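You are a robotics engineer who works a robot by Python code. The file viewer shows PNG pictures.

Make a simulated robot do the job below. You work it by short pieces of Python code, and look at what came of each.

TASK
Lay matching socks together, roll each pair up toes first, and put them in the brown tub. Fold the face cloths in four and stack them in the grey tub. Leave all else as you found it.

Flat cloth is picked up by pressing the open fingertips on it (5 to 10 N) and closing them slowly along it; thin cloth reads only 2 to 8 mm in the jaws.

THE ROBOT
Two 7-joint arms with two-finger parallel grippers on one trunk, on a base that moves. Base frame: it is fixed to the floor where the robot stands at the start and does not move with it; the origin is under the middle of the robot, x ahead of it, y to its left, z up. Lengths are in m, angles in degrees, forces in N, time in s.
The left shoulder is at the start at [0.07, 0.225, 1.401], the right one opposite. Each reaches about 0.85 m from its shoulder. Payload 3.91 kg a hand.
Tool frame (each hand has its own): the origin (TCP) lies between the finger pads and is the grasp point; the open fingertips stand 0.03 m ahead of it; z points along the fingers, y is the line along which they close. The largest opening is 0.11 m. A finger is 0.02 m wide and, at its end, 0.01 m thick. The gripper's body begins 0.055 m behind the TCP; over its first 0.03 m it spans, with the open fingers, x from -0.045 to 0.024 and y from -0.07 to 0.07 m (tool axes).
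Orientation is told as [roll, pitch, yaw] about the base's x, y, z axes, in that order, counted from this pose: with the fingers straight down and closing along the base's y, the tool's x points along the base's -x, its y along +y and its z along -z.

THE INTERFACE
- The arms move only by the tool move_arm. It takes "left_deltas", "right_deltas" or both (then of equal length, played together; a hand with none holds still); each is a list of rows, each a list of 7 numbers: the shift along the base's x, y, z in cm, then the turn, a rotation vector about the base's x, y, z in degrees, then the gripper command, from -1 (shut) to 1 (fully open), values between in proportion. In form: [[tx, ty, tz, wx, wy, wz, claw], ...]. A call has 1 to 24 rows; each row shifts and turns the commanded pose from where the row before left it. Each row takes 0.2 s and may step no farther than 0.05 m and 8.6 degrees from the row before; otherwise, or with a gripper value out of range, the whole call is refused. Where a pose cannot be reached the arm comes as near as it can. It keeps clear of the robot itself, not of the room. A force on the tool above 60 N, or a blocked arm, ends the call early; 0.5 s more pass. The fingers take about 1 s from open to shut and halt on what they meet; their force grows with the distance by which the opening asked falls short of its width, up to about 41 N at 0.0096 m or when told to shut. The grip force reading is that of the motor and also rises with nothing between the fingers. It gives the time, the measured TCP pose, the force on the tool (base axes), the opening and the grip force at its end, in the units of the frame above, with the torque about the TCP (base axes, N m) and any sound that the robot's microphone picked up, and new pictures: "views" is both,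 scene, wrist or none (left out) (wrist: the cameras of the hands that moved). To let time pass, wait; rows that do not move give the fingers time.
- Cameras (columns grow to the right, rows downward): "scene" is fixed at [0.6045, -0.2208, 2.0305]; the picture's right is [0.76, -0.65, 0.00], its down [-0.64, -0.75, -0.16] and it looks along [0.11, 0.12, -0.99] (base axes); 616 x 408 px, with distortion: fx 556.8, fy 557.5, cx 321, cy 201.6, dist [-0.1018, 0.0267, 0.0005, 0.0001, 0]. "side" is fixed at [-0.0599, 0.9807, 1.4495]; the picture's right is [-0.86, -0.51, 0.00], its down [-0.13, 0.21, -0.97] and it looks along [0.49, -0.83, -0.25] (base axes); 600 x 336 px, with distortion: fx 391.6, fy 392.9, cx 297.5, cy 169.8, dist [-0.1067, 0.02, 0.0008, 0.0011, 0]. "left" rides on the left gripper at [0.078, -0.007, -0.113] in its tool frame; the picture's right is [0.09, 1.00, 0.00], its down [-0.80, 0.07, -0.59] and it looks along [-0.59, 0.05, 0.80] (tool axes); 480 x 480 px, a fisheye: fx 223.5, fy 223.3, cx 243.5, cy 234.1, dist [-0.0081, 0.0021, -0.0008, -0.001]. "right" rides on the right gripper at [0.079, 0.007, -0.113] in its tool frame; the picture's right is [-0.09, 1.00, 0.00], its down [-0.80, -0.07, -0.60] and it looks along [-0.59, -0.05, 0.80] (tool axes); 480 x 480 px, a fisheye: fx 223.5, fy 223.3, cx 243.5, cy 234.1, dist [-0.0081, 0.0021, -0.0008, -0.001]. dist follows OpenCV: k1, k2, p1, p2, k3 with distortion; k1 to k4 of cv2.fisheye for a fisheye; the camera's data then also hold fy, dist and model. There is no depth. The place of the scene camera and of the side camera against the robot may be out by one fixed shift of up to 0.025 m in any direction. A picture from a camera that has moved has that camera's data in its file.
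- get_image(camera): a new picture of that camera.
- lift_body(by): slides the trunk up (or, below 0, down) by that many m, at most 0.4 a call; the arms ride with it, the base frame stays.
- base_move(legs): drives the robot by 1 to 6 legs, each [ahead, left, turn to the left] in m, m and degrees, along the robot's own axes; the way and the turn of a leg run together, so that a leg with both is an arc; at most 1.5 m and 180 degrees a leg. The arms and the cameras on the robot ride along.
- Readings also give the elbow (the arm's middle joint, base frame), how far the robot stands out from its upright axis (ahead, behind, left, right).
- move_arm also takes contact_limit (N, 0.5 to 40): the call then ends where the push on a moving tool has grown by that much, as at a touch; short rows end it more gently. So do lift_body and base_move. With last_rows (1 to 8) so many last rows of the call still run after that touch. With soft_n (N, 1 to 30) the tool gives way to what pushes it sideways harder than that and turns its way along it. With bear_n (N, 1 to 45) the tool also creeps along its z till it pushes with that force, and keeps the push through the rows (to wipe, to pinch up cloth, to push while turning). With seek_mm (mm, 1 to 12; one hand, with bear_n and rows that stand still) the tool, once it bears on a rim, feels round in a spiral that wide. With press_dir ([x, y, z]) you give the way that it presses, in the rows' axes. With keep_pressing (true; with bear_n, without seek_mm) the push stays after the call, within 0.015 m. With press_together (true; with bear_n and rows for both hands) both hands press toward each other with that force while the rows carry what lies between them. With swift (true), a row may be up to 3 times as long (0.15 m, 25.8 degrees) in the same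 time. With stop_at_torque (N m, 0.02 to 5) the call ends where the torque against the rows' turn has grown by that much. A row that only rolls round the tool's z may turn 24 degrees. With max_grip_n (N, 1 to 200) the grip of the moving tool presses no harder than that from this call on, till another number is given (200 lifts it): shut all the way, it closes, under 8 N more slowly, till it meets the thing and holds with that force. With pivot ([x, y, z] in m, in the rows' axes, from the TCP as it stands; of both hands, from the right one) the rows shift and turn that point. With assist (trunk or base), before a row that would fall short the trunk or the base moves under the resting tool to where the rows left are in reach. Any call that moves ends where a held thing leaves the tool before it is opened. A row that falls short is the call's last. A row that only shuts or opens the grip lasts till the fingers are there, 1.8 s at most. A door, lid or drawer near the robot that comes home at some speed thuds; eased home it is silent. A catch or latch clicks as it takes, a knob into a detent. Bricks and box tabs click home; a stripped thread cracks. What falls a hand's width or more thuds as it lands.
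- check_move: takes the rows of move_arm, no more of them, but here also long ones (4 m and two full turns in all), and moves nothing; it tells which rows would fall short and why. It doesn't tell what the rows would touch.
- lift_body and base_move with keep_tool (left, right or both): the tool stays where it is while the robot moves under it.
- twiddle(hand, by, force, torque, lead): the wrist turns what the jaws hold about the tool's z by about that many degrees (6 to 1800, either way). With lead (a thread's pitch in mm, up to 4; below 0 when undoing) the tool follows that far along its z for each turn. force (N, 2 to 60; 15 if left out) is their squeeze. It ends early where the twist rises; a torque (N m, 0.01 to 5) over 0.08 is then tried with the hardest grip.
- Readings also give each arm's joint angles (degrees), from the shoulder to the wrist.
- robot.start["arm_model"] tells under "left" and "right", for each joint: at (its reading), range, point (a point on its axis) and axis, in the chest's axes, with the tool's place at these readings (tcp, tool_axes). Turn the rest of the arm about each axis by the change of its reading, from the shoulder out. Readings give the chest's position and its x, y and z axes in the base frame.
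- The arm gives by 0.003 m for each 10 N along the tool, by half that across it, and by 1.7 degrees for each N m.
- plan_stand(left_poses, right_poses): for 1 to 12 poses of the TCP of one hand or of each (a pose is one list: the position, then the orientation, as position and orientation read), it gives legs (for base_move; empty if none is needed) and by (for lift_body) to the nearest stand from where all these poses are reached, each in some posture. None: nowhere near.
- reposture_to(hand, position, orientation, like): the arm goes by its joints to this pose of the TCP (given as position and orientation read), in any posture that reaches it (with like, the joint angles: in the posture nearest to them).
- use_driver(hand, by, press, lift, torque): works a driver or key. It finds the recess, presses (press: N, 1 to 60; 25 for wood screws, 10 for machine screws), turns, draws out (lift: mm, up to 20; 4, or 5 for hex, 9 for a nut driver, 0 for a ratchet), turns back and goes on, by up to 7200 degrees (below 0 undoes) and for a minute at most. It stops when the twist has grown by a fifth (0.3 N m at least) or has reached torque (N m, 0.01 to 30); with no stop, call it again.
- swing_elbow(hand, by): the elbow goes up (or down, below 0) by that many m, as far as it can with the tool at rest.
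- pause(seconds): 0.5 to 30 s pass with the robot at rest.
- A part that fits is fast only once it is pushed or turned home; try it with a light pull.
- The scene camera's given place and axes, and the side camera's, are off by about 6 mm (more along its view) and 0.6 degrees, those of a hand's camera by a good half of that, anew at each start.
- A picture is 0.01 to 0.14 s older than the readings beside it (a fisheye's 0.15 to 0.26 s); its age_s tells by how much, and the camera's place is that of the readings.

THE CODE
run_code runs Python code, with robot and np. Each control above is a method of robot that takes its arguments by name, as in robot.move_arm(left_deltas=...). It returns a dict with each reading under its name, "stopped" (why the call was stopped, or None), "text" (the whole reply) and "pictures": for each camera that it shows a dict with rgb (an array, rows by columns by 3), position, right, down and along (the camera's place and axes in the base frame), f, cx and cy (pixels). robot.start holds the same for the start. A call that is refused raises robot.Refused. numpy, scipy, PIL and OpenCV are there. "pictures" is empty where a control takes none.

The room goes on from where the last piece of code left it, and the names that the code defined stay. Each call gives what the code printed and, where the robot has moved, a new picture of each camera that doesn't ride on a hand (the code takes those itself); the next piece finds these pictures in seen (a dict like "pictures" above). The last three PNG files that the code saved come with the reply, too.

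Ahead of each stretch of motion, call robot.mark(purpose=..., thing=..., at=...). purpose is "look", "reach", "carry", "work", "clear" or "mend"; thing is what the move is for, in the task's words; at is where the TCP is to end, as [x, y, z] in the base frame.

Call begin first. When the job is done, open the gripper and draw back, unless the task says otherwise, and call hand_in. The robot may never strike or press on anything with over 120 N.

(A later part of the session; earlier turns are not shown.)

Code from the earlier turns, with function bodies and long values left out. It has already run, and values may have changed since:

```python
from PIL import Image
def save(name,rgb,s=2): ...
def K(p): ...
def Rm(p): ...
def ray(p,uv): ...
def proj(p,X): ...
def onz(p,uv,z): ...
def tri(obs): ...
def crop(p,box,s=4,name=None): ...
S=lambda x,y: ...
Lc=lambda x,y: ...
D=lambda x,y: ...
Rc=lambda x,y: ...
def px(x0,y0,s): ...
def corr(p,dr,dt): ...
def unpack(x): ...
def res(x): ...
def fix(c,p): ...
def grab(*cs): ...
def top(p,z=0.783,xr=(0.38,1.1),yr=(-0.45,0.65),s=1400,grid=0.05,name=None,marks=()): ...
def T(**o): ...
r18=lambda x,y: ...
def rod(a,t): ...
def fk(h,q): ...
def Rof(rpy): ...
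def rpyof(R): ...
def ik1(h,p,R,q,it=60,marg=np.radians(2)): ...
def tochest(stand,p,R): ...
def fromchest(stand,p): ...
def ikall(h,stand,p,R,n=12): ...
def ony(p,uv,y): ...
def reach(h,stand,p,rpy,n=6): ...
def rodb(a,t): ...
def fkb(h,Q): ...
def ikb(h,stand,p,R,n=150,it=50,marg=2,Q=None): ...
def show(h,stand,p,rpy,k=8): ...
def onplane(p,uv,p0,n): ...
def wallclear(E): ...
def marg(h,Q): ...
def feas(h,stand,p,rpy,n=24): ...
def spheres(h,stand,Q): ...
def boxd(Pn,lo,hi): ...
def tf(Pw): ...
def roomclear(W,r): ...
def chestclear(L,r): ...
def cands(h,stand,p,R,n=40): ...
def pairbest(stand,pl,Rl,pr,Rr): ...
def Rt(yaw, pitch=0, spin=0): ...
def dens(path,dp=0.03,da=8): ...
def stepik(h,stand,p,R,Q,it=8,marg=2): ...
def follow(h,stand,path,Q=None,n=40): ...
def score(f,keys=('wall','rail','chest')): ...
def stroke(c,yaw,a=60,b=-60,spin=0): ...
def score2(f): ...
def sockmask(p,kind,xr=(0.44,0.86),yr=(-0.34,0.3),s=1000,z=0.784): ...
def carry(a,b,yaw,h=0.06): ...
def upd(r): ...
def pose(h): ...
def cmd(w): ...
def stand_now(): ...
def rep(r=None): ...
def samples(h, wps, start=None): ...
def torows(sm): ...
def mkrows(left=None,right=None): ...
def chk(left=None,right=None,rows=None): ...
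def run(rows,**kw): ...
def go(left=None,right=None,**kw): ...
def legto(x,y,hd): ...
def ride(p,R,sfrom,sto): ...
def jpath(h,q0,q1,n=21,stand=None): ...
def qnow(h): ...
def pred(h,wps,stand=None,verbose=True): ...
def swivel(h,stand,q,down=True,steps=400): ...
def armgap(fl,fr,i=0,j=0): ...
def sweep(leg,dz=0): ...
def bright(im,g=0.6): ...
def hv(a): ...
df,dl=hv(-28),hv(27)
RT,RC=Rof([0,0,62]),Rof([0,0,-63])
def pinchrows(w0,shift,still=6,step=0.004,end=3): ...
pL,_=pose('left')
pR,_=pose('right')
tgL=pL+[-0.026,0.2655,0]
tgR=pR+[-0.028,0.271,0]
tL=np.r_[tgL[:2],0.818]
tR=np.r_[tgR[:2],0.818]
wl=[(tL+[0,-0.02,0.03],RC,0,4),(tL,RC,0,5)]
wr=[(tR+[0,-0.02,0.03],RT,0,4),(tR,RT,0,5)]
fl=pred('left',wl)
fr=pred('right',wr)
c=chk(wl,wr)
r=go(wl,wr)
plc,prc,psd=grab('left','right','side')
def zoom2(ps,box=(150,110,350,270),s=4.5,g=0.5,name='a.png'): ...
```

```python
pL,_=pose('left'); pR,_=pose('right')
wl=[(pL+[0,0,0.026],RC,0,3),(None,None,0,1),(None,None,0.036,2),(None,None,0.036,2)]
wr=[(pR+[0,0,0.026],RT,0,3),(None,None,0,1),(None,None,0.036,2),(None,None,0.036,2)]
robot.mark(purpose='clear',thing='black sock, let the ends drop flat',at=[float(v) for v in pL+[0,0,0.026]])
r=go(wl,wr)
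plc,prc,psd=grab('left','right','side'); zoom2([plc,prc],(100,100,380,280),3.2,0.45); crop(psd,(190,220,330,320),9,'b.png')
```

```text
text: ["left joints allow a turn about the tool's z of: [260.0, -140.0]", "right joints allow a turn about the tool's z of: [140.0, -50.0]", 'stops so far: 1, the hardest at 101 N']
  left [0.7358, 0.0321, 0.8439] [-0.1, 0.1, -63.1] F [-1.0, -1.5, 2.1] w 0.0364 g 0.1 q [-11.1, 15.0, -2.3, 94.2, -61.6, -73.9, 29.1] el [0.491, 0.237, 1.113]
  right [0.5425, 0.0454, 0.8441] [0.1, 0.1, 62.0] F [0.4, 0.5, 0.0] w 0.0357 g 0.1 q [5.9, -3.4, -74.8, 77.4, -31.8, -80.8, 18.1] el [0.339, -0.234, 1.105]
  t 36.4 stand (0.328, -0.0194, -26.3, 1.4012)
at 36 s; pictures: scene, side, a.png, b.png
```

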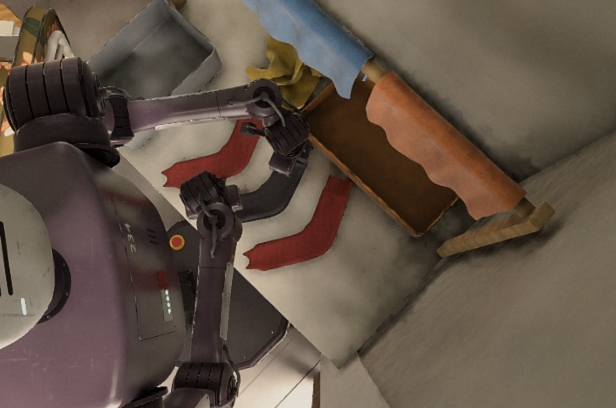

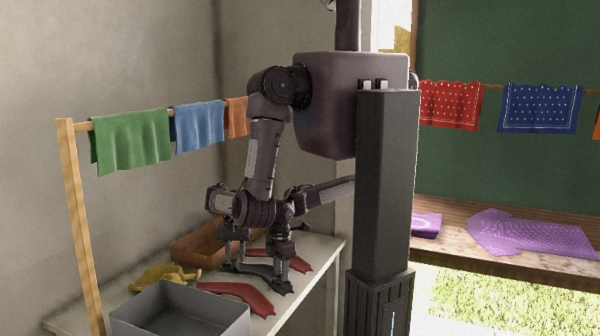

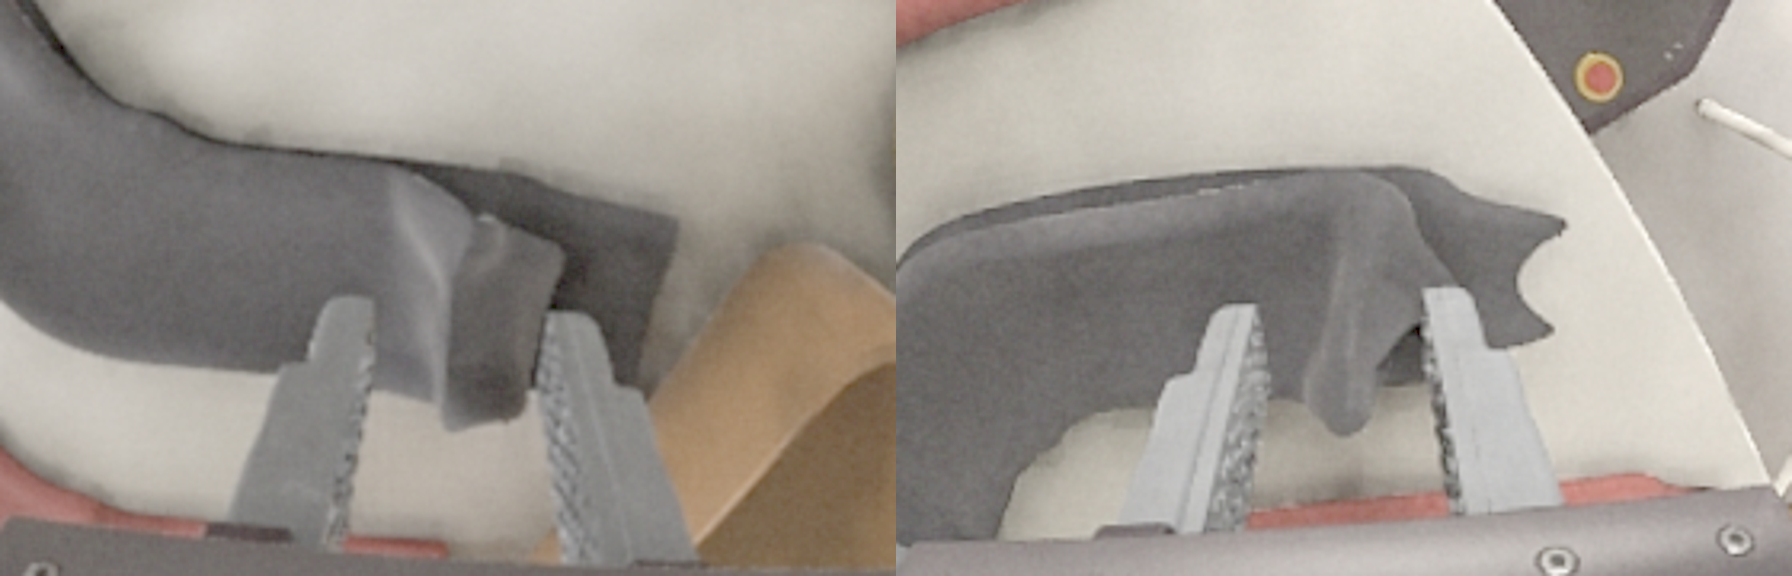

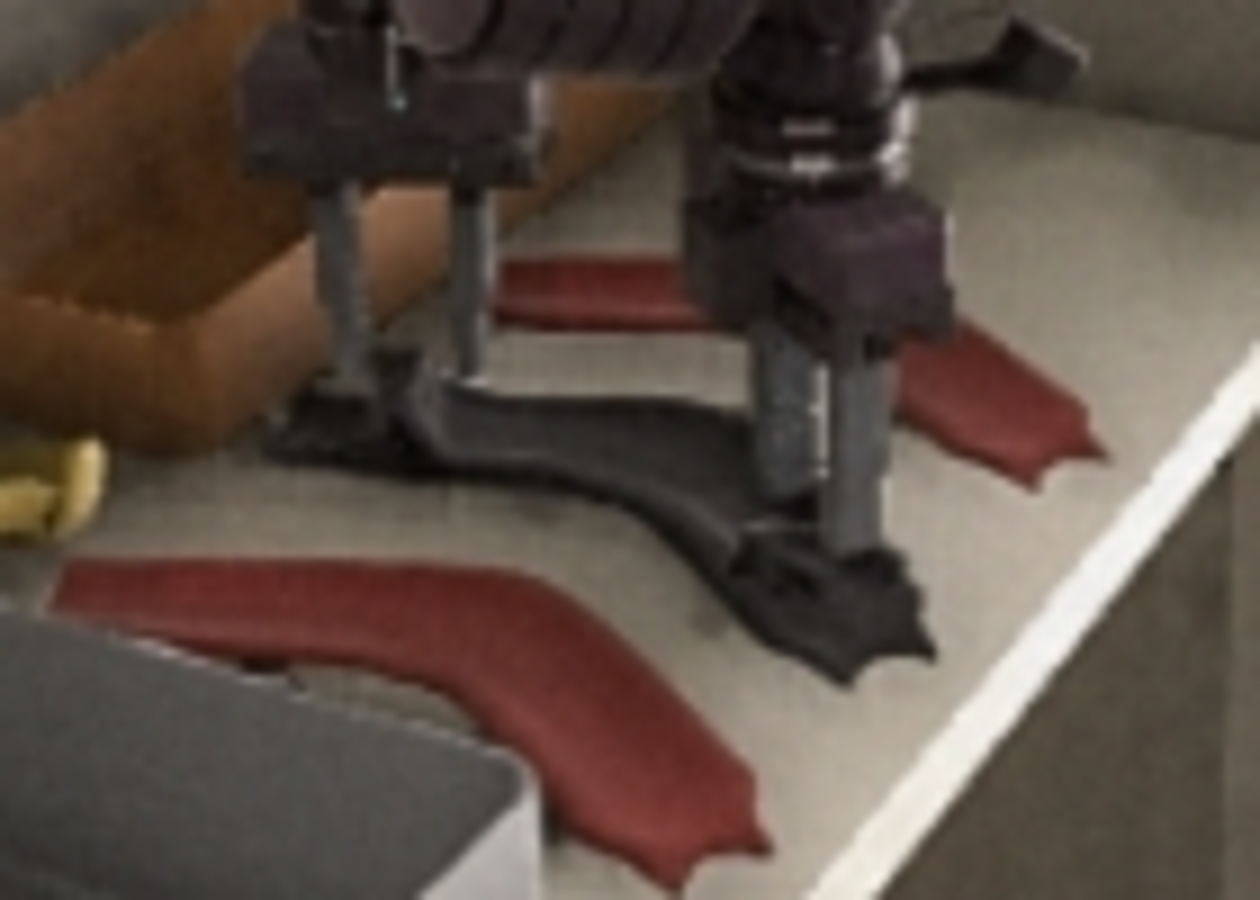

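```python
zl=px(100,100,3.2); zr=lambda x,y:zl(x-896,y)
def loc(h,Pw):
    p,R=pose(h); return ((np.array(Pw)-p)@R)[:,:2].round(4)
for z in(0.79,0.80):
    print(z,'cuff end',loc('left',onz(plc,[zl(560,250),zl(525,415),zl(680,218)],z)).tolist(),'toe',loc('right',onz(prc,[zr(1455,282),zr(1385,360),zr(1565,220),zr(1518,280)],z)).tolist())
print('ridge',loc('left',onz(plc,[zl(445,280),zl(445,420)],0.81)).tolist(),loc('right',onz(prc,[zr(1360,200),zr(1345,420)],0.81)).tolist())
print(pose('left')[1][:,1],pose('right')[1][:,1])
```

```text
0.79 cuff end [[0.0151, 0.0248], [-0.0353, 0.0231], [0.0278, 0.0536]] toe [[-0.0011, 0.0298], [-0.0231, 0.0101], [0.0148, 0.0586], [-0.0016, 0.0465]]
0.8 cuff end [[0.019, 0.0229], [-0.0284, 0.0213], [0.0309, 0.05]] toe [[0.0036, 0.0287], [-0.0171, 0.0101], [0.0185, 0.0558], [0.0032, 0.0443]]
ridge [[0.0131, -0.0033], [-0.0249, -0.0001]] [[0.0296, 0.0077], [-0.0279, -0.0012]]
[ 0.8918  0.4524 -0.0017] [-0.8829  0.4695  0.0017]
at 36 s; pictures: none, as the robot has not moved
```

```python
pL,RL=pose('left'); pR,RR_=pose('right')
oL,oR=dl,-df
wl=[(np.r_[(pL-0.004*oL)[:2],0.822],RC,0.028,3)]; wr=[(np.r_[(pR-0.003*oR)[:2],0.822],RT,0.028,3)]
robot.mark(purpose='work',thing='smooth the black sock on its mate',at=[float(v) for v in wl[0][0]])
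r=go(wl,wr); assert not r['stopped']
def spread(w0,w1,shift,still=4,n=6):
    rows=[[0,0,0,0,0,0,cmd(w0)]]*still
    for k in range(1,n+2):
        s=np.array(shift)*100/n if k>1 else np.zeros(3)
        rows=rows+[[float(s[0]),float(s[1]),0,0,0,0,cmd(w0+(w1-w0)*min(k,n)/n)]]
    return rows
r=run({'left':spread(0.028,0.054,0.013*oL),'right':spread(0.028,0.054,0.013*oR)},bear_n=5)
plc,prc,psd=grab('left','right','side'); zoom2([plc,prc],(100,100,380,280),3.2,0.45); crop(psd,(190,220,330,320),9,'b.png')
```

```text
text: ["left joints allow a turn about the tool's z of: [280.0, -130.0]", "right joints allow a turn about the tool's z of: [120.0, -40.0]", 'stops so far: 1, the hardest at 101 N']
  left [0.7328, 0.0302, 0.822] [-0.3, 0.1, -63.1] F [-0.3, -0.9, 1.9] w 0.0286 g 0.0 q [-10.5, 18.5, -7.9, 91.0, -54.4, -69.4, 27.2] el [0.501, 0.25, 1.117]
  right [0.5452, 0.0433, 0.8215] [-0.4, -0.1, 62.0] F [-0.1, -0.1, 0.9] w 0.0286 g 0.1 q [8.1, -3.7, -77.6, 72.9, -29.4, -76.3, 18.1] el [0.349, -0.237, 1.107]
  t 37.9 stand (0.328, -0.0193, -26.3, 1.4012)
  text: ["left joints allow a turn about the tool's z of: [280.0, -150.0]", "right joints allow a turn about the tool's z of: [110.0, -40.0]", 'stops so far: 1, the hardest at 101 N']
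  left [0.7436, 0.0363, 0.8154] [-0.2, 0.0, -63.0] F [-1.7, 0.0, 2.4] w 0.0544 g 0.3 q [-9.2, 19.5, -8.0, 88.6, -53.5, -67.7, 26.0] el [0.5091, 0.251, 1.118]
  right [0.5355, 0.0497, 0.8142] [-0.5, -0.3, 62.0] F [0.4, -0.7, 3.9] w 0.0544 g 0.2 q [8.3, -3.8, -80.2, 71.9, -27.6, -74.9, 18.8] el [0.3501, -0.237, 1.107]
  t 40.5 stand (0.328, -0.0194, -26.3, 1.4012)
at 41 s; pictures: scene, side, a.png, b.png
```

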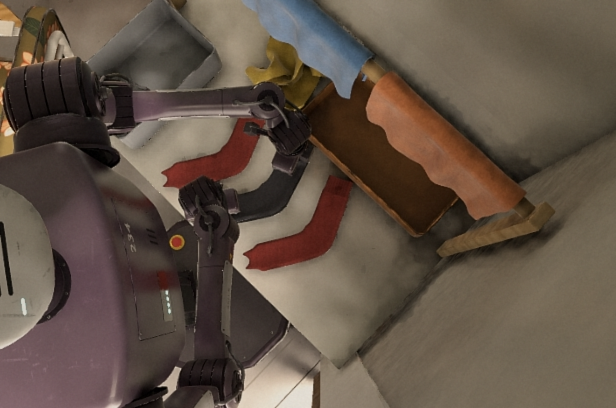

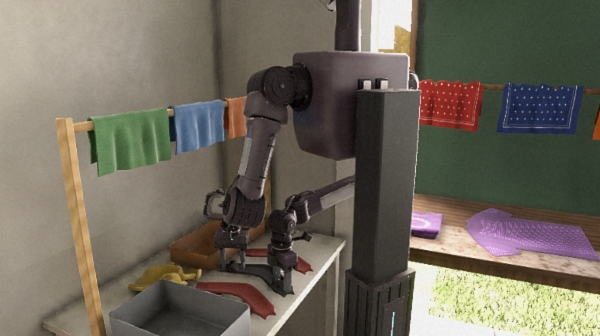

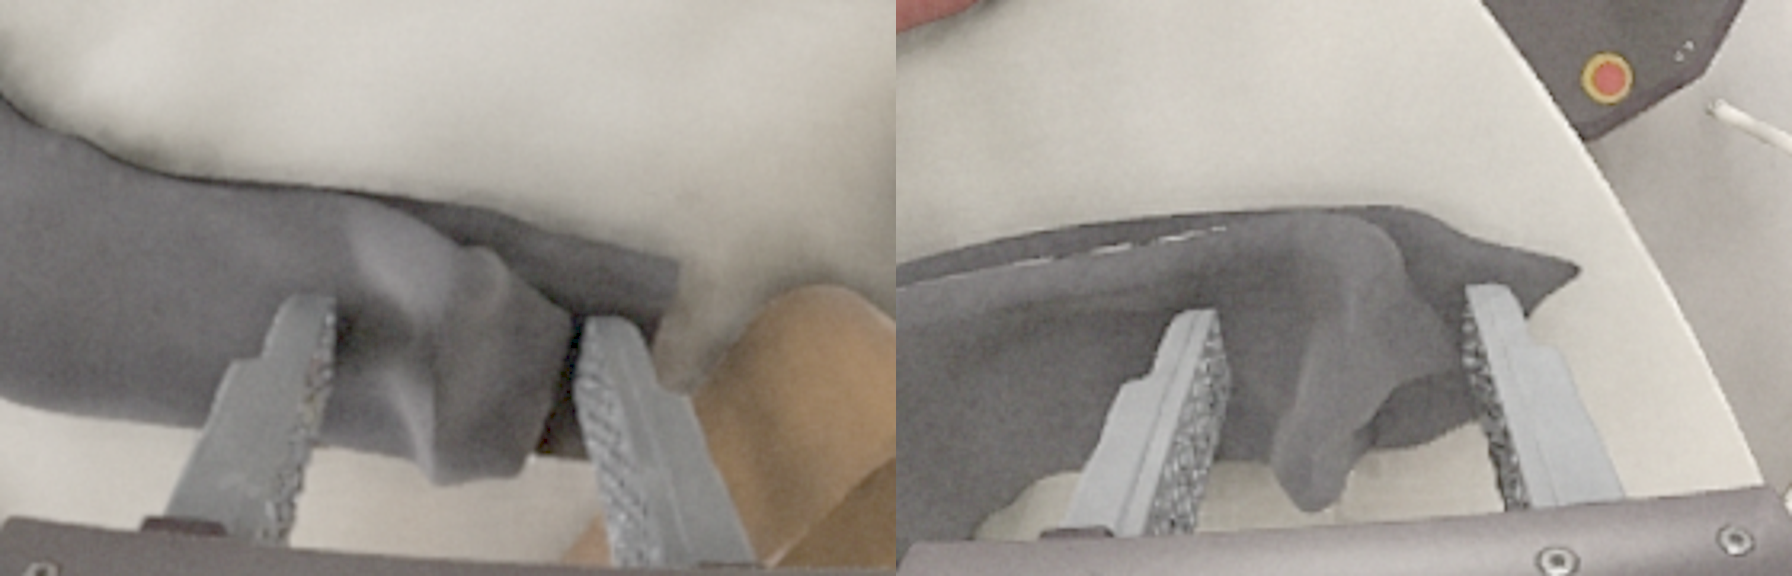

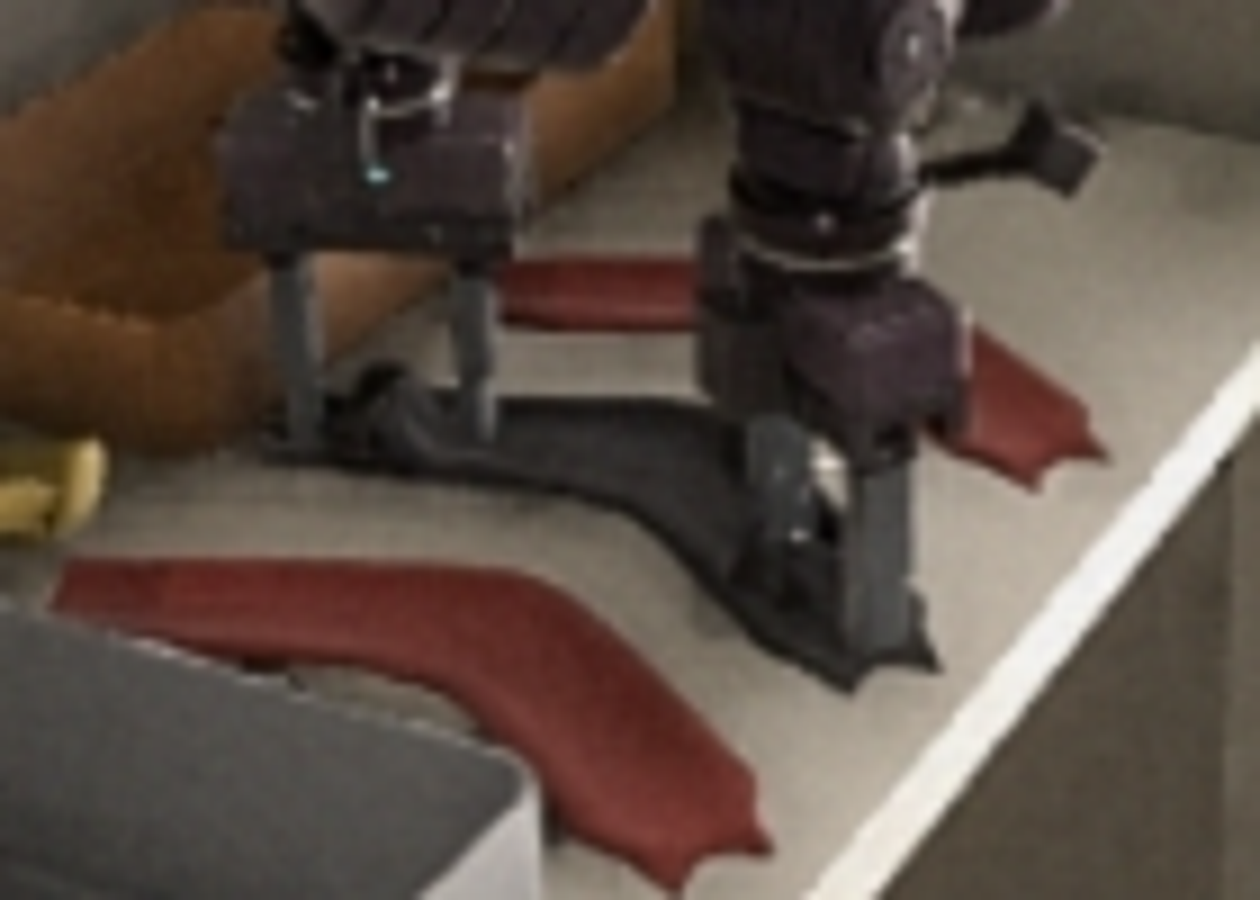

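```python
rt_=np.array([0.535,-0.087,0.813]); rc_=np.array([0.777,-0.077,0.813])
RT2,RC2=Rof([0,0,-28]),Rof([0,0,27])
up=lambda p,h:np.array(p)+[0,0,h]
pL,_=pose('left'); pR,_=pose('right')
wl=[(up(pL,0.04),RC,0.05,2),(up(rc_,0.045),RC2,0.03,11),(up(rc_,0.012),RC2,0.03,3)]
wr=[(up(pR,0.04),RT,0.05,2),(up(rt_,0.045),RT2,0.03,11),(up(rt_,0.012),RT2,0.03,3)]
fl=pred('left',wl);fr=pred('right',wr); print(armgap(fl,fr).min()); c=chk(wl,wr)
qL=follow('left',stand_now(),[(up(rc_,0.012),RC2),(up(rc_,0.055),RC2)],Q=fl['Q'][-1])['Q'][-1]
qR=follow('right',stand_now(),[(up(rt_,0.012),RT2),(up(rt_,0.055),RT2)],Q=fr['Q'][-1])['Q'][-1]
def trial(SB):
    s0=stand_now(); out=[]; F={}
    for h,p0,R_,sh,q in(('left',rc_,RC2,[-0.026,0.268,0],qL),('right',rt_,RT2,[-0.028,0.271,0],qR)):
        p1,R1=ride(up(p0,0.055),R_,s0,SB); tg=p0+sh
        f=follow(h,SB,[(p1,R1),(up(tg,0.055),R_),(tg,R_)],Q=q); F[h]=f
        out.append('%s ride %s e%.3f ch%.2f w%.2f'%(h[0],p1[:2].round(2),f['err'][0],f['rc']['chest'][0],f['rc']['wall'][0]))
    out.append('gap %.2f'%armgap(F['left'],F['right']).min())
    q=F['left']['Q'][-1]
    for c,y in [([0.52,0.175,0.8],-20),([0.60,0.14,0.8],0),([0.66,0.15,0.8],25)]:
        st_=stroke(c,y,62,-45); f=follow('left',SB,[(up(rc_+[-0.026,0.268,0],0.03),RC2)]+st_+st_[::-1],Q=q); out.append('e%.3f ch%.2f'%(f['err'][0],f['rc']['chest'][0]))
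    print(SB,' | '.join(out))
for SB in [(0.30,-0.02,5,1.40),(0.30,0.02,5,1.40),(0.33,0.0,5,1.40),(0.33,-0.02,12,1.40),(0.33,0.03,0,1.40),(0.36,0.0,10,1.40),(0.33,0.0,8,1.43),(0.36,0.02,5,1.43)]: trial(SB)
```

```text
pred left err 0.0000 [  0.   3. -12.  79. -16. -79.  81.] el [0.52 0.15 1.1 ] {'wall': 0.209, 'rail': 0.082, 'postL': 0.3, 'back': 0.242, 'grey': 0.176, 'brown': 0.006, 'chest': 0.042}
pred right err 0.0000 [ -8.  12. -60.  93.   3. -79.  59.] el [ 0.24 -0.28  1.11] {'wall': 0.123, 'rail': 0.248, 'postL': 0.466, 'back': 0.454, 'grey': 0.178, 'brown': 0.186, 'chest': 0.008}
0.05272963784791854
check: every row is in reach
(0.3, -0.02, 5, 1.4) l ride [0.71 0.16] e0.000 ch0.04 w0.44 | r ride [0.51 0.03] e0.000 ch-0.03 w0.07 | gap -0.03 | e0.002 ch0.01 | e0.000 ch0.00 | e0.002 ch0.01
(0.3, 0.02, 5, 1.4) l ride [0.71 0.2 ] e0.000 ch0.04 w0.48 | r ride [0.51 0.07] e0.000 ch-0.00 w0.10 | gap -0.02 | e0.002 ch0.01 | e0.000 ch-0.01 | e0.000 ch-0.00
(0.33, 0.0, 5, 1.4) l ride [0.74 0.18] e0.000 ch0.04 w0.46 | r ride [0.54 0.05] e0.000 ch-0.01 w0.07 | gap -0.02 | e0.001 ch0.01 | e0.000 ch-0.00 | e0.008 ch-0.00
(0.33, -0.02, 12, 1.4) l ride [0.72 0.21] e0.000 ch0.04 w0.48 | r ride [0.53 0.06] e0.000 ch-0.02 w0.05 | gap -0.03 | e0.002 ch0.01 | e0.000 ch-0.01 | e0.000 ch-0.00
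(0.33, 0.03, 0, 1.4) l ride [0.76 0.18] e0.000 ch0.04 w0.45 | r ride [0.55 0.06] e0.000 ch-0.00 w0.10 | gap -0.01 | e0.001 ch0.01 | e0.000 ch-0.01 | e0.011 ch-0.01
(0.36, 0.0, 10, 1.4) l ride [0.76 0.22] e0.000 ch0.04 w0.48 | r ride [0.57 0.07] e0.000 ch-0.00 w0.07 | gap -0.02 | e0.001 ch0.02 | e0.000 ch-0.01 | e0.015 ch-0.01
(0.33, 0.0, 8, 1.43) l ride [0.73 0.21] e0.000 ch0.04 w0.48 | r ride [0.54 0.06] e0.000 ch-0.02 w0.07 | gap -0.01 | e0.000 ch0.01 | e0.000 ch0.01 | e0.000 ch0.01
(0.36, 0.02, 5, 1.43) l ride [0.77 0.2 ] e0.000 ch0.04 w0.47 | r ride [0.57 0.07] e0.000 ch-0.01 w0.08 | gap 0.00 | e0.000 ch0.01 | e0.000 ch0.00 | e0.000 ch0.01
at 41 s; pictures: scene, side
```

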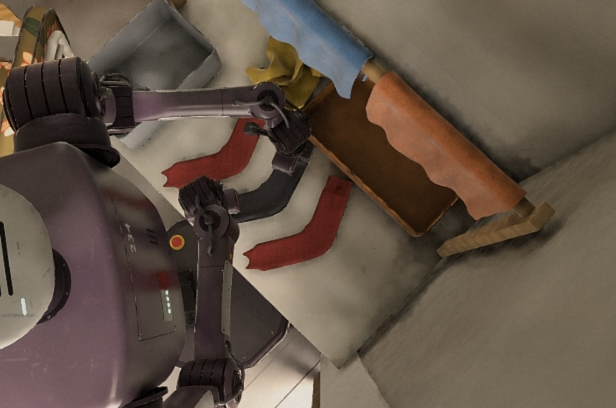

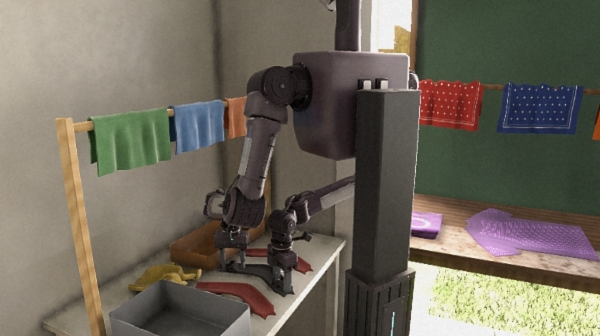

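```python
rc_=np.array([0.774,-0.0785,0.813])
wl=[(up(pL,0.04),RC,0.05,2),(up(rc_,0.045),RC2,0.03,11),(up(rc_,0.012),RC2,0.03,3)]
wr=[(up(pR,0.04),RT,0.05,2),(up(rt_,0.045),RT2,0.03,11),(up(rt_,0.012),RT2,0.03,3)]
robot.mark(purpose='reach',thing='right-hand red sock, cuff and toe',at=[float(v) for v in rc_])
r=go(wl,wr); assert not r['stopped']
plc,prc,psd=grab('left','right','side'); save('lr.png',bright(np.hstack([plc['rgb'],prc['rgb']]),0.7),1.8); crop(psd,(190,220,330,320),9,'b.png')
```

```text
text: ["left joints allow a turn about the tool's z of: [360.0, -110.0]", "right joints allow a turn about the tool's z of: [130.0, -360.0]", 'stops so far: 1, the hardest at 101 N']
  left [0.7742, -0.0788, 0.8256] [0.4, -0.1, 26.9] F [-1.4, -1.1, 2.1] w 0.0316 g 0.1 q [0.1, 2.6, -13.2, 80.2, -12.9, -79.6, 78.9] el [0.511, 0.152, 1.101]
  right [0.5339, -0.0885, 0.8225] [0.2, 0.1, -28.0] F [-0.4, -0.5, 0.0] w 0.0303 g 0.0 q [-8.4, 12.2, -59.2, 93.0, 4.4, -78.0, 57.4] el [0.24, -0.279, 1.106]
  t 44.4 stand (0.328, -0.0193, -26.3, 1.4012)
at 44 s; pictures: scene, side, lr.png, b.png
```

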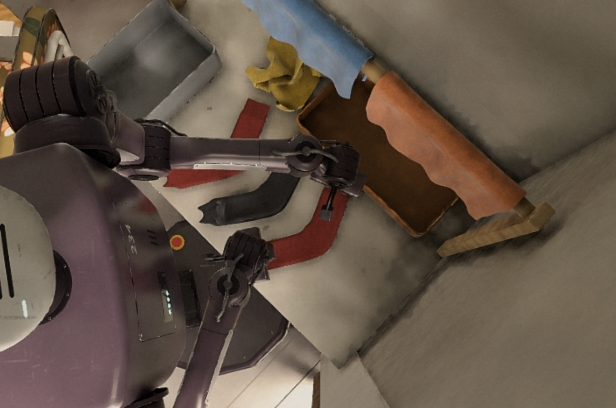

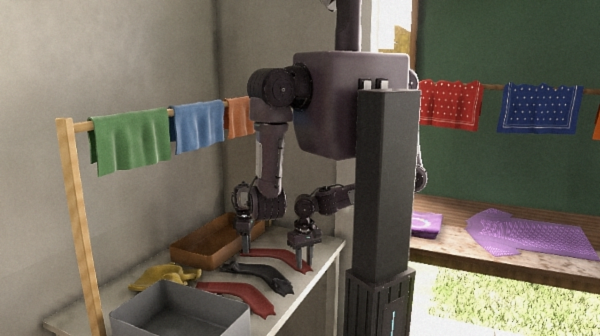

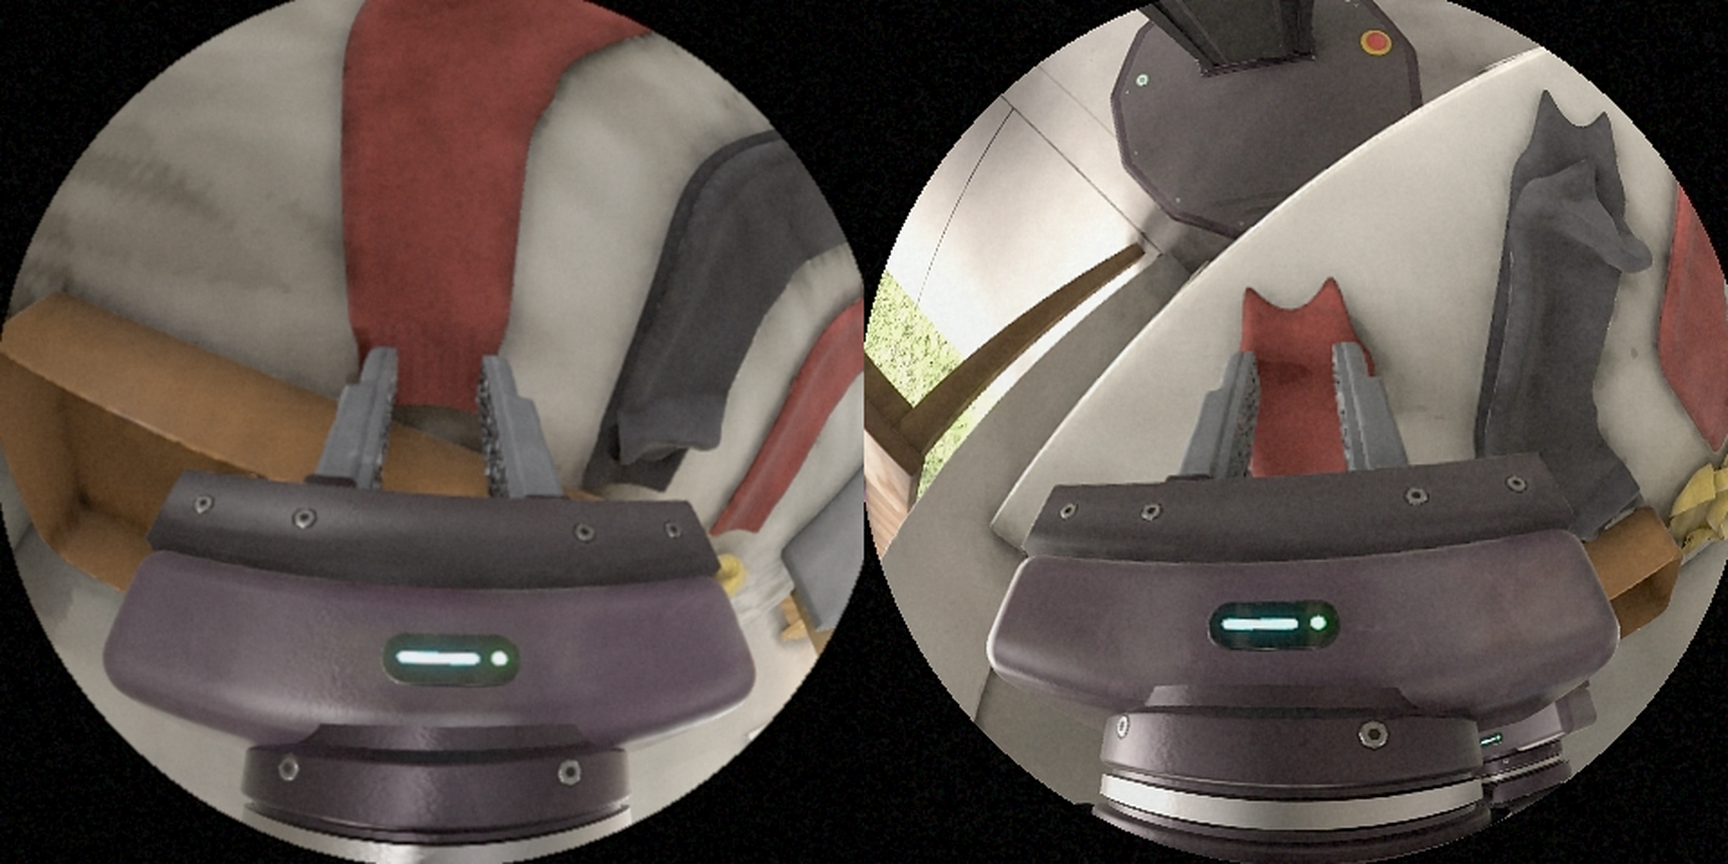

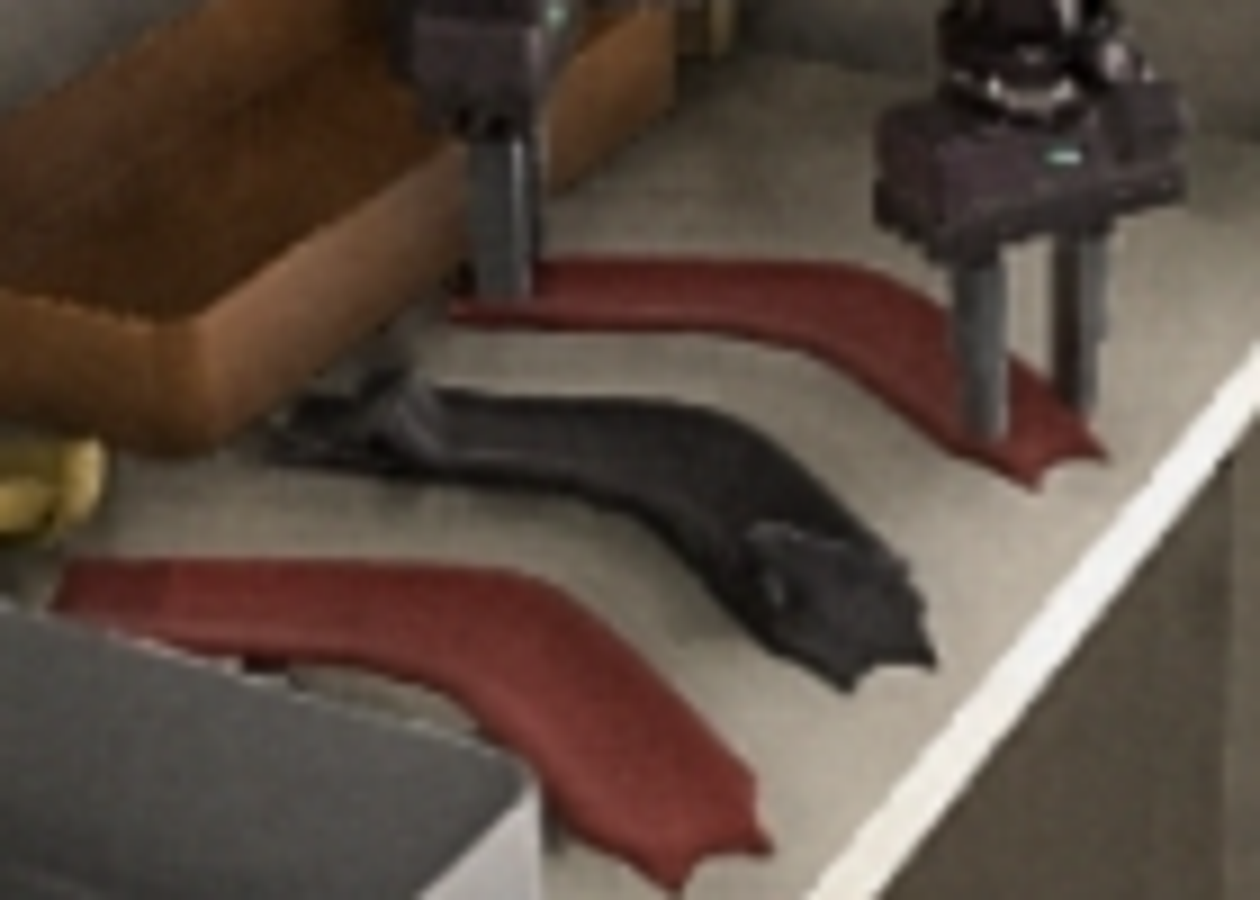

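```python
rowsL=pinchrows(0.03,[0,0,0],still=5); rowsR=pinchrows(0.03,[0,0,0],still=5)
rowsR[0]=[0.2,0.3,0,0,0,0,cmd(0.03)]
robot.mark(purpose='reach',thing='right-hand red sock, pinch cuff and toe',at=[float(v) for v in rc_])
r=run({'left':rowsL,'right':rowsR},bear_n=7)
plc,prc,psd=grab('left','right','side'); zoom2([plc,prc],(100,100,380,280),3.2,0.7); crop(psd,(190,220,330,320),9,'b.png')
```

```text
text: ["left joints allow a turn about the tool's z of: [360.0, -90.0]", "right joints allow a turn about the tool's z of: [110.0, -360.0]", 'stops so far: 1, the hardest at 101 N']
  left [0.7748, -0.0786, 0.8124] [0.1, 0.1, 27.1] F [-2.6, -0.4, 7.9] w 0.0027 g 40.8 q [0.9, 2.5, -13.2, 77.0, -12.4, -77.1, 78.5] el [0.515, 0.149, 1.102]
  right [0.5359, -0.0845, 0.8127] [0.3, -0.2, -28.1] F [-1.3, -0.2, 5.5] w 0.0031 g 41.3 q [-7.7, 11.2, -59.9, 90.3, 4.9, -76.3, 57.6] el [0.246, -0.276, 1.105]
  t 50.9 stand (0.328, -0.0193, -26.3, 1.4012)
at 51 s; pictures: scene, side, a.png, b.png
```

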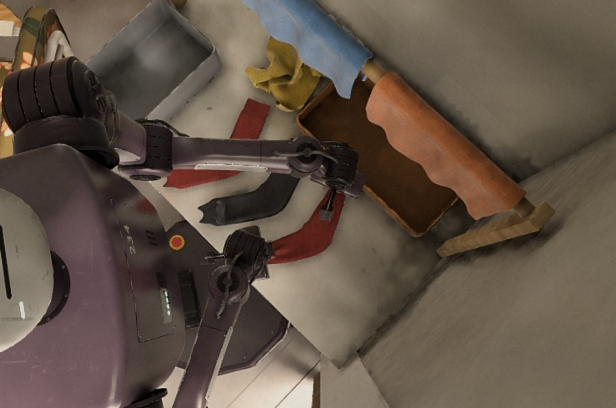

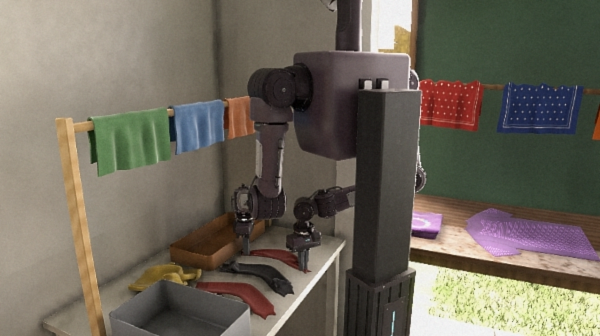

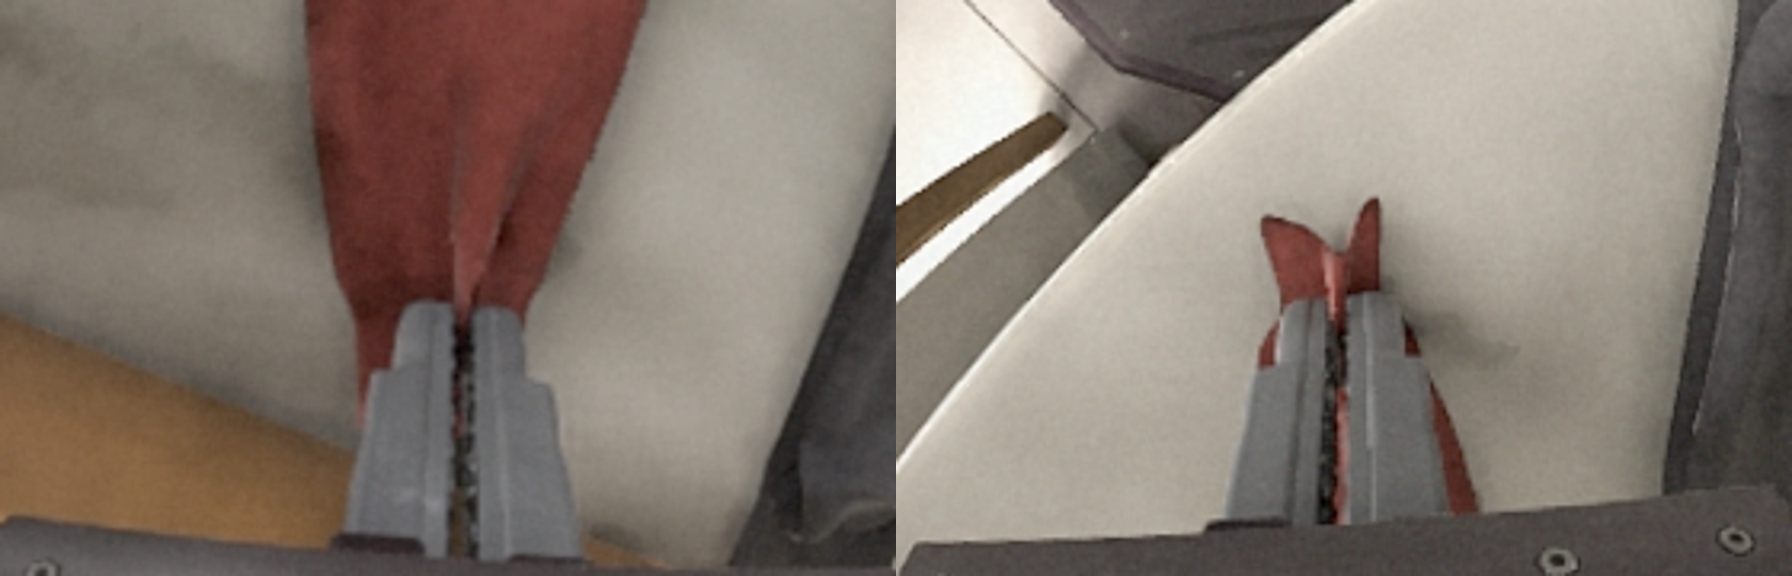

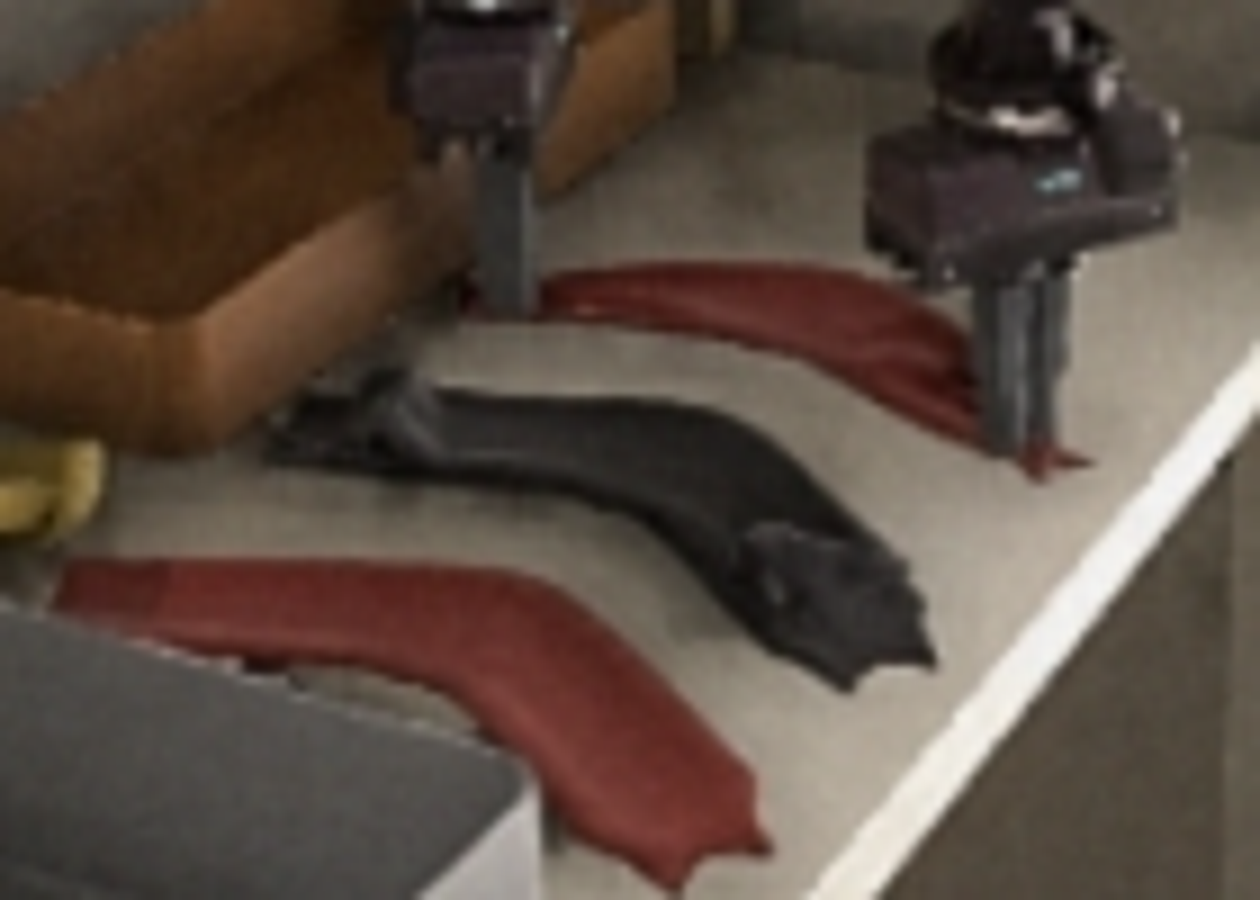

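```python
pL0,_=pose('left'); pR0,_=pose('right')
tgL=pL0+[-0.026,0.268,0]; tgR=pR0+[-0.028,0.271,0]
robot.mark(purpose='carry',thing='red sock onto its mate',at=[float(v) for v in tgL])
r=upd(robot.lift_body(by=0.035)); rep(r); assert not r['stopped']
pL,_=pose('left'); pR,_=pose('right')
r=go([(pL+[-0.02,0.005,0.03],RC2,0,3)],[(pR+[-0.02,0.005,0.03],RT2,0,3)]); assert not r['stopped']
qL,qR=qnow('left'),qnow('right'); s0=stand_now()
for SB in [(0.33,0.0,8),(0.34,0.01,6),(0.34,0.03,5),(0.35,0.03,10)]:
    SB=SB+(s0[3],); sweep(legto(*SB[:3])); F={}
    for h,tg,R_,q in(('left',tgL,RC2,qL),('right',tgR,rod(df,np.radians(15))@RT2,qR)):
        p1,R1=ride(*pose(h),s0,SB); f=follow(h,SB,[(p1,R1),(up(tg,0.04),R_),(up(tg,0.012),R_)],Q=q); F[h]=f
        print('  ',h,p1.round(2),'e%.3f ch%.2f w%.2f'%(f['err'][0],f['rc']['chest'][0],f['rc']['wall'][0]),np.degrees(f['Q'][-1,0]).round(),f['W'][-1,0,2].round(2))
    print('   gap',armgap(F['left'],F['right']).round(2))
```

```text
text: ['stops so far: 1, the hardest at 101 N']
  left [0.7744, -0.0782, 0.8447] [0.2, 0.2, 27.1] F [-0.4, -0.2, 2.0] w 0.0027 g 41.2 q [0.8, 2.8, -13.4, 76.9, -12.8, -76.8, 79.2] el [0.515, 0.151, 1.137]
  right [0.5363, -0.0848, 0.8447] [0.2, 0.1, -28.1] F [0.1, 0.0, -0.3] w 0.0031 g 40.6 q [-7.8, 10.9, -59.7, 89.7, 5.2, -76.1, 57.1] el [0.2459, -0.274, 1.14]
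  t 52.0 stand (0.328, -0.0193, -26.3, 1.4361)
  text: ["left joints allow a turn about the tool's z of: [360.0, -130.0]", "right joints allow a turn about the tool's z of: [140.0, -360.0]", 'stops so far: 1, the hardest at 101 N']
  left [0.7536, -0.0732, 0.8754] [0.3, -0.3, 27.2] F [-1.1, -0.9, 2.5] w 0.0027 g 41.1 q [-4.3, 3.3, -14.0, 87.1, -12.6, -82.0, 80.0] el [0.492, 0.165, 1.1361]
  right [0.5159, -0.0799, 0.8749] [0.2, 0.0, -28.1] F [-0.9, -0.1, -0.7] w 0.0031 g 41.3 q [-8.8, 14.9, -63.1, 97.8, 7.5, -80.3, 58.6] el [0.232, -0.289, 1.144]
  t 53.2 stand (0.328, -0.0193, -26.3, 1.4362)
end [0.33  0.    8.    1.436] {'lwall': 0.228, 'lrail': 0.08, 'lpostL': 0.262, 'lback': 0.241, 'lgrey': 0.08, 'lbrown': 0.042, 'rwall': 0.064, 'rrail': 0.248, 'rpostL': 0.439, 'rback': 0.484, 'rgrey': 0.174, 'rbrown': 0.234} base centre to chair foot, wall end, legs [0.42 0.4  0.39 0.47]
   left [0.71 0.2  0.88] e0.000 ch0.05 w0.47 [  8.   6. -20.  66. -25. -71.  61.] [0.43 0.26 1.14]
   right [0.52 0.06 0.87] e0.000 ch0.01 w0.07 [ -9.  -5. -66.  70.  22. -55.  81.] [ 0.39 -0.17  1.14]
   gap [0.08 0.07 0.06 0.05 0.04 0.04 0.05]
end [0.34  0.01  6.    1.436] {'lwall': 0.227, 'lrail': 0.078, 'lpostL': 0.261, 'lback': 0.234, 'lgrey': 0.083, 'lbrown': 0.039, 'rwall': 0.071, 'rrail': 0.239, 'rpostL': 0.43, 'rback': 0.477, 'rgrey': 0.173, 'rbrown': 0.227} base centre to chair foot, wall end, legs [0.41 0.4  0.39 0.46]
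   left [0.73 0.19 0.88] e0.000 ch0.05 w0.47 [  5.   6. -19.  70. -25. -71.  63.] [0.43 0.27 1.14]
   right [0.53 0.06 0.87] e0.000 ch0.01 w0.07 [-10.  -4. -68.  72.  22. -55.  80.] [ 0.39 -0.17  1.14]
   gap [0.08 0.07 0.06 0.05 0.05 0.04 0.06]
end [0.34  0.03  5.    1.436] {'lwall': 0.228, 'lrail': 0.078, 'lpostL': 0.247, 'lback': 0.231, 'lgrey': 0.073, 'lbrown': 0.038, 'rwall': 0.088, 'rrail': 0.237, 'rpostL': 0.414, 'rback': 0.474, 'rgrey': 0.158, 'rbrown': 0.225} base centre to chair foot, wall end, legs [0.39 0.4  0.39 0.44]
   left [0.73 0.21 0.88] e0.000 ch0.05 w0.48 [  5.   6. -20.  71. -23. -72.  64.] [0.43 0.29 1.14]
   right [0.53 0.08 0.87] e0.000 ch0.02 w0.09 [-11.  -1. -68.  76.  22. -55.  79.] [ 0.38 -0.17  1.14]
   gap [0.08 0.07 0.07 0.06 0.06 0.06]
end [ 0.35   0.03  10.     1.436] {'lwall': 0.229, 'lrail': 0.077, 'lpostL': 0.218, 'lback': 0.226, 'lgrey': 0.052, 'lbrown': 0.036, 'rwall': 0.079, 'rrail': 0.23, 'rpostL': 0.398, 'rback': 0.469, 'rgrey': 0.142, 'rbrown': 0.22} base centre to chair foot, wall end, legs [0.4  0.4  0.39 0.43]
   left [0.72 0.24 0.88] e0.000 ch0.05 w0.48 [  7.   5. -26.  68. -23. -71.  64.] [0.43 0.29 1.14]
   right [0.54 0.09 0.87] e0.000 ch0.03 w0.09 [-12.   1. -67.  78.  24. -54.  82.] [ 0.4  -0.18  1.14]
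   gap [0.08 0.07 0.06 0.06 0.05 0.05 0.06]
at 53 s; pictures: scene, side
```

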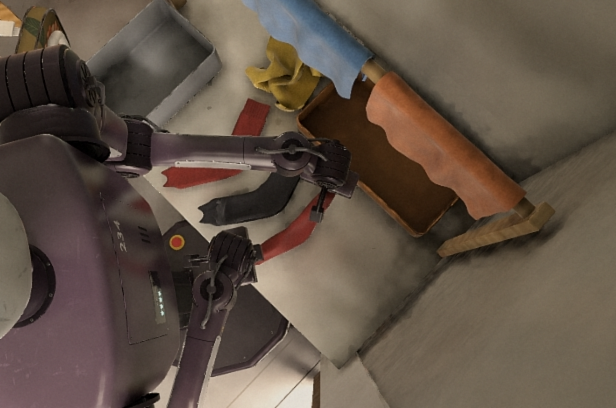

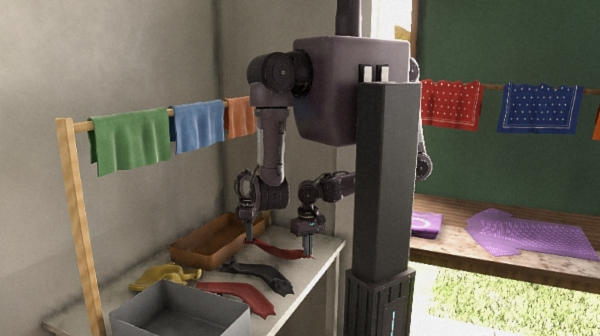

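```python
leg=legto(0.33,0.0,7); r=upd(robot.base_move(legs=[leg])); rep(r); assert not r['stopped']
RTt=rod(df,np.radians(15))@RT2
tipoff=lambda R:0.03*(R[:,2]-np.array([0,0,-1.]))   # keep the fingertip where an upright hand would have it
wl=[(up(tgL,0.045),RC2,0,8)]; wr=[(up(tgR,0.045)-tipoff(RTt),RTt,0,8)]
fl=pred('left',wl);fr=pred('right',wr); print(armgap(fl,fr).min()); c=chk(wl,wr); assert 'every row' in c['text']
r=go(wl,wr)
plc,prc,psd=grab('left','right','side'); save('lr.png',bright(np.hstack([plc['rgb'],prc['rgb']]),0.7),1.8); crop(psd,(170,220,330,336),8,'b.png')
```

```text
text: ['stops so far: 1, the hardest at 101 N']
  left [0.7168, 0.1866, 0.8756] [0.4, -0.3, 60.1] F [-0.4, -2.1, 1.0] w 0.0027 g 41.1 q [-4.2, 3.3, -14.1, 87.0, -12.6, -82.0, 80.0] el [0.368, 0.244, 1.136]
  right [0.5207, 0.0513, 0.875] [0.3, 0.0, 4.9] F [0.2, 0.5, -0.2] w 0.0027 g 41.0 q [-8.9, 15.0, -63.2, 97.9, 7.6, -80.3, 58.6] el [0.397, -0.279, 1.144]
  t 60.2 stand (0.3295, 0.0006, 7.1, 1.4362)
pred left err 0.0000 [  5.   5. -15.  75. -28. -77.  62.] el [0.41 0.26 1.14] {'wall': 0.461, 'rail': 0.091, 'postL': 0.243, 'back': 0.242, 'grey': 0.067, 'brown': 0.072, 'chest': 0.046}
pred right err 0.0000 [ -9.  -2. -69.  79.  26. -60.  79.] el [ 0.38 -0.19  1.14] {'wall': 0.066, 'rail': 0.251, 'postL': 0.362, 'back': 0.49, 'grey': 0.084, 'brown': 0.244, 'chest': 0.017}
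0.04314613420760588
check: every row is in reach
  text: ["left joints allow a turn about the tool's z of: [350.0, -130.0]", "right joints allow a turn about the tool's z of: [20.0, -240.0]", 'stops so far: 1, the hardest at 101 N']
  left [0.7485, 0.1914, 0.8573] [-0.4, -0.1, 26.9] F [-0.8, -0.3, 1.1] w 0.0027 g 40.6 q [4.1, 4.8, -14.1, 76.0, -27.2, -77.1, 60.5] el [0.41, 0.257, 1.139]
  right [0.5035, 0.1807, 0.857] [15.0, -0.1, -27.7] F [-0.1, -1.1, -0.1] w 0.0027 g 41.4 q [-9.3, -2.2, -69.7, 78.9, 26.7, -60.0, 77.5] el [0.381, -0.19, 1.14]
  t 63.0 stand (0.3295, 0.0007, 7.1, 1.4362)
at 63 s; pictures: scene, side, lr.png, b.png
```

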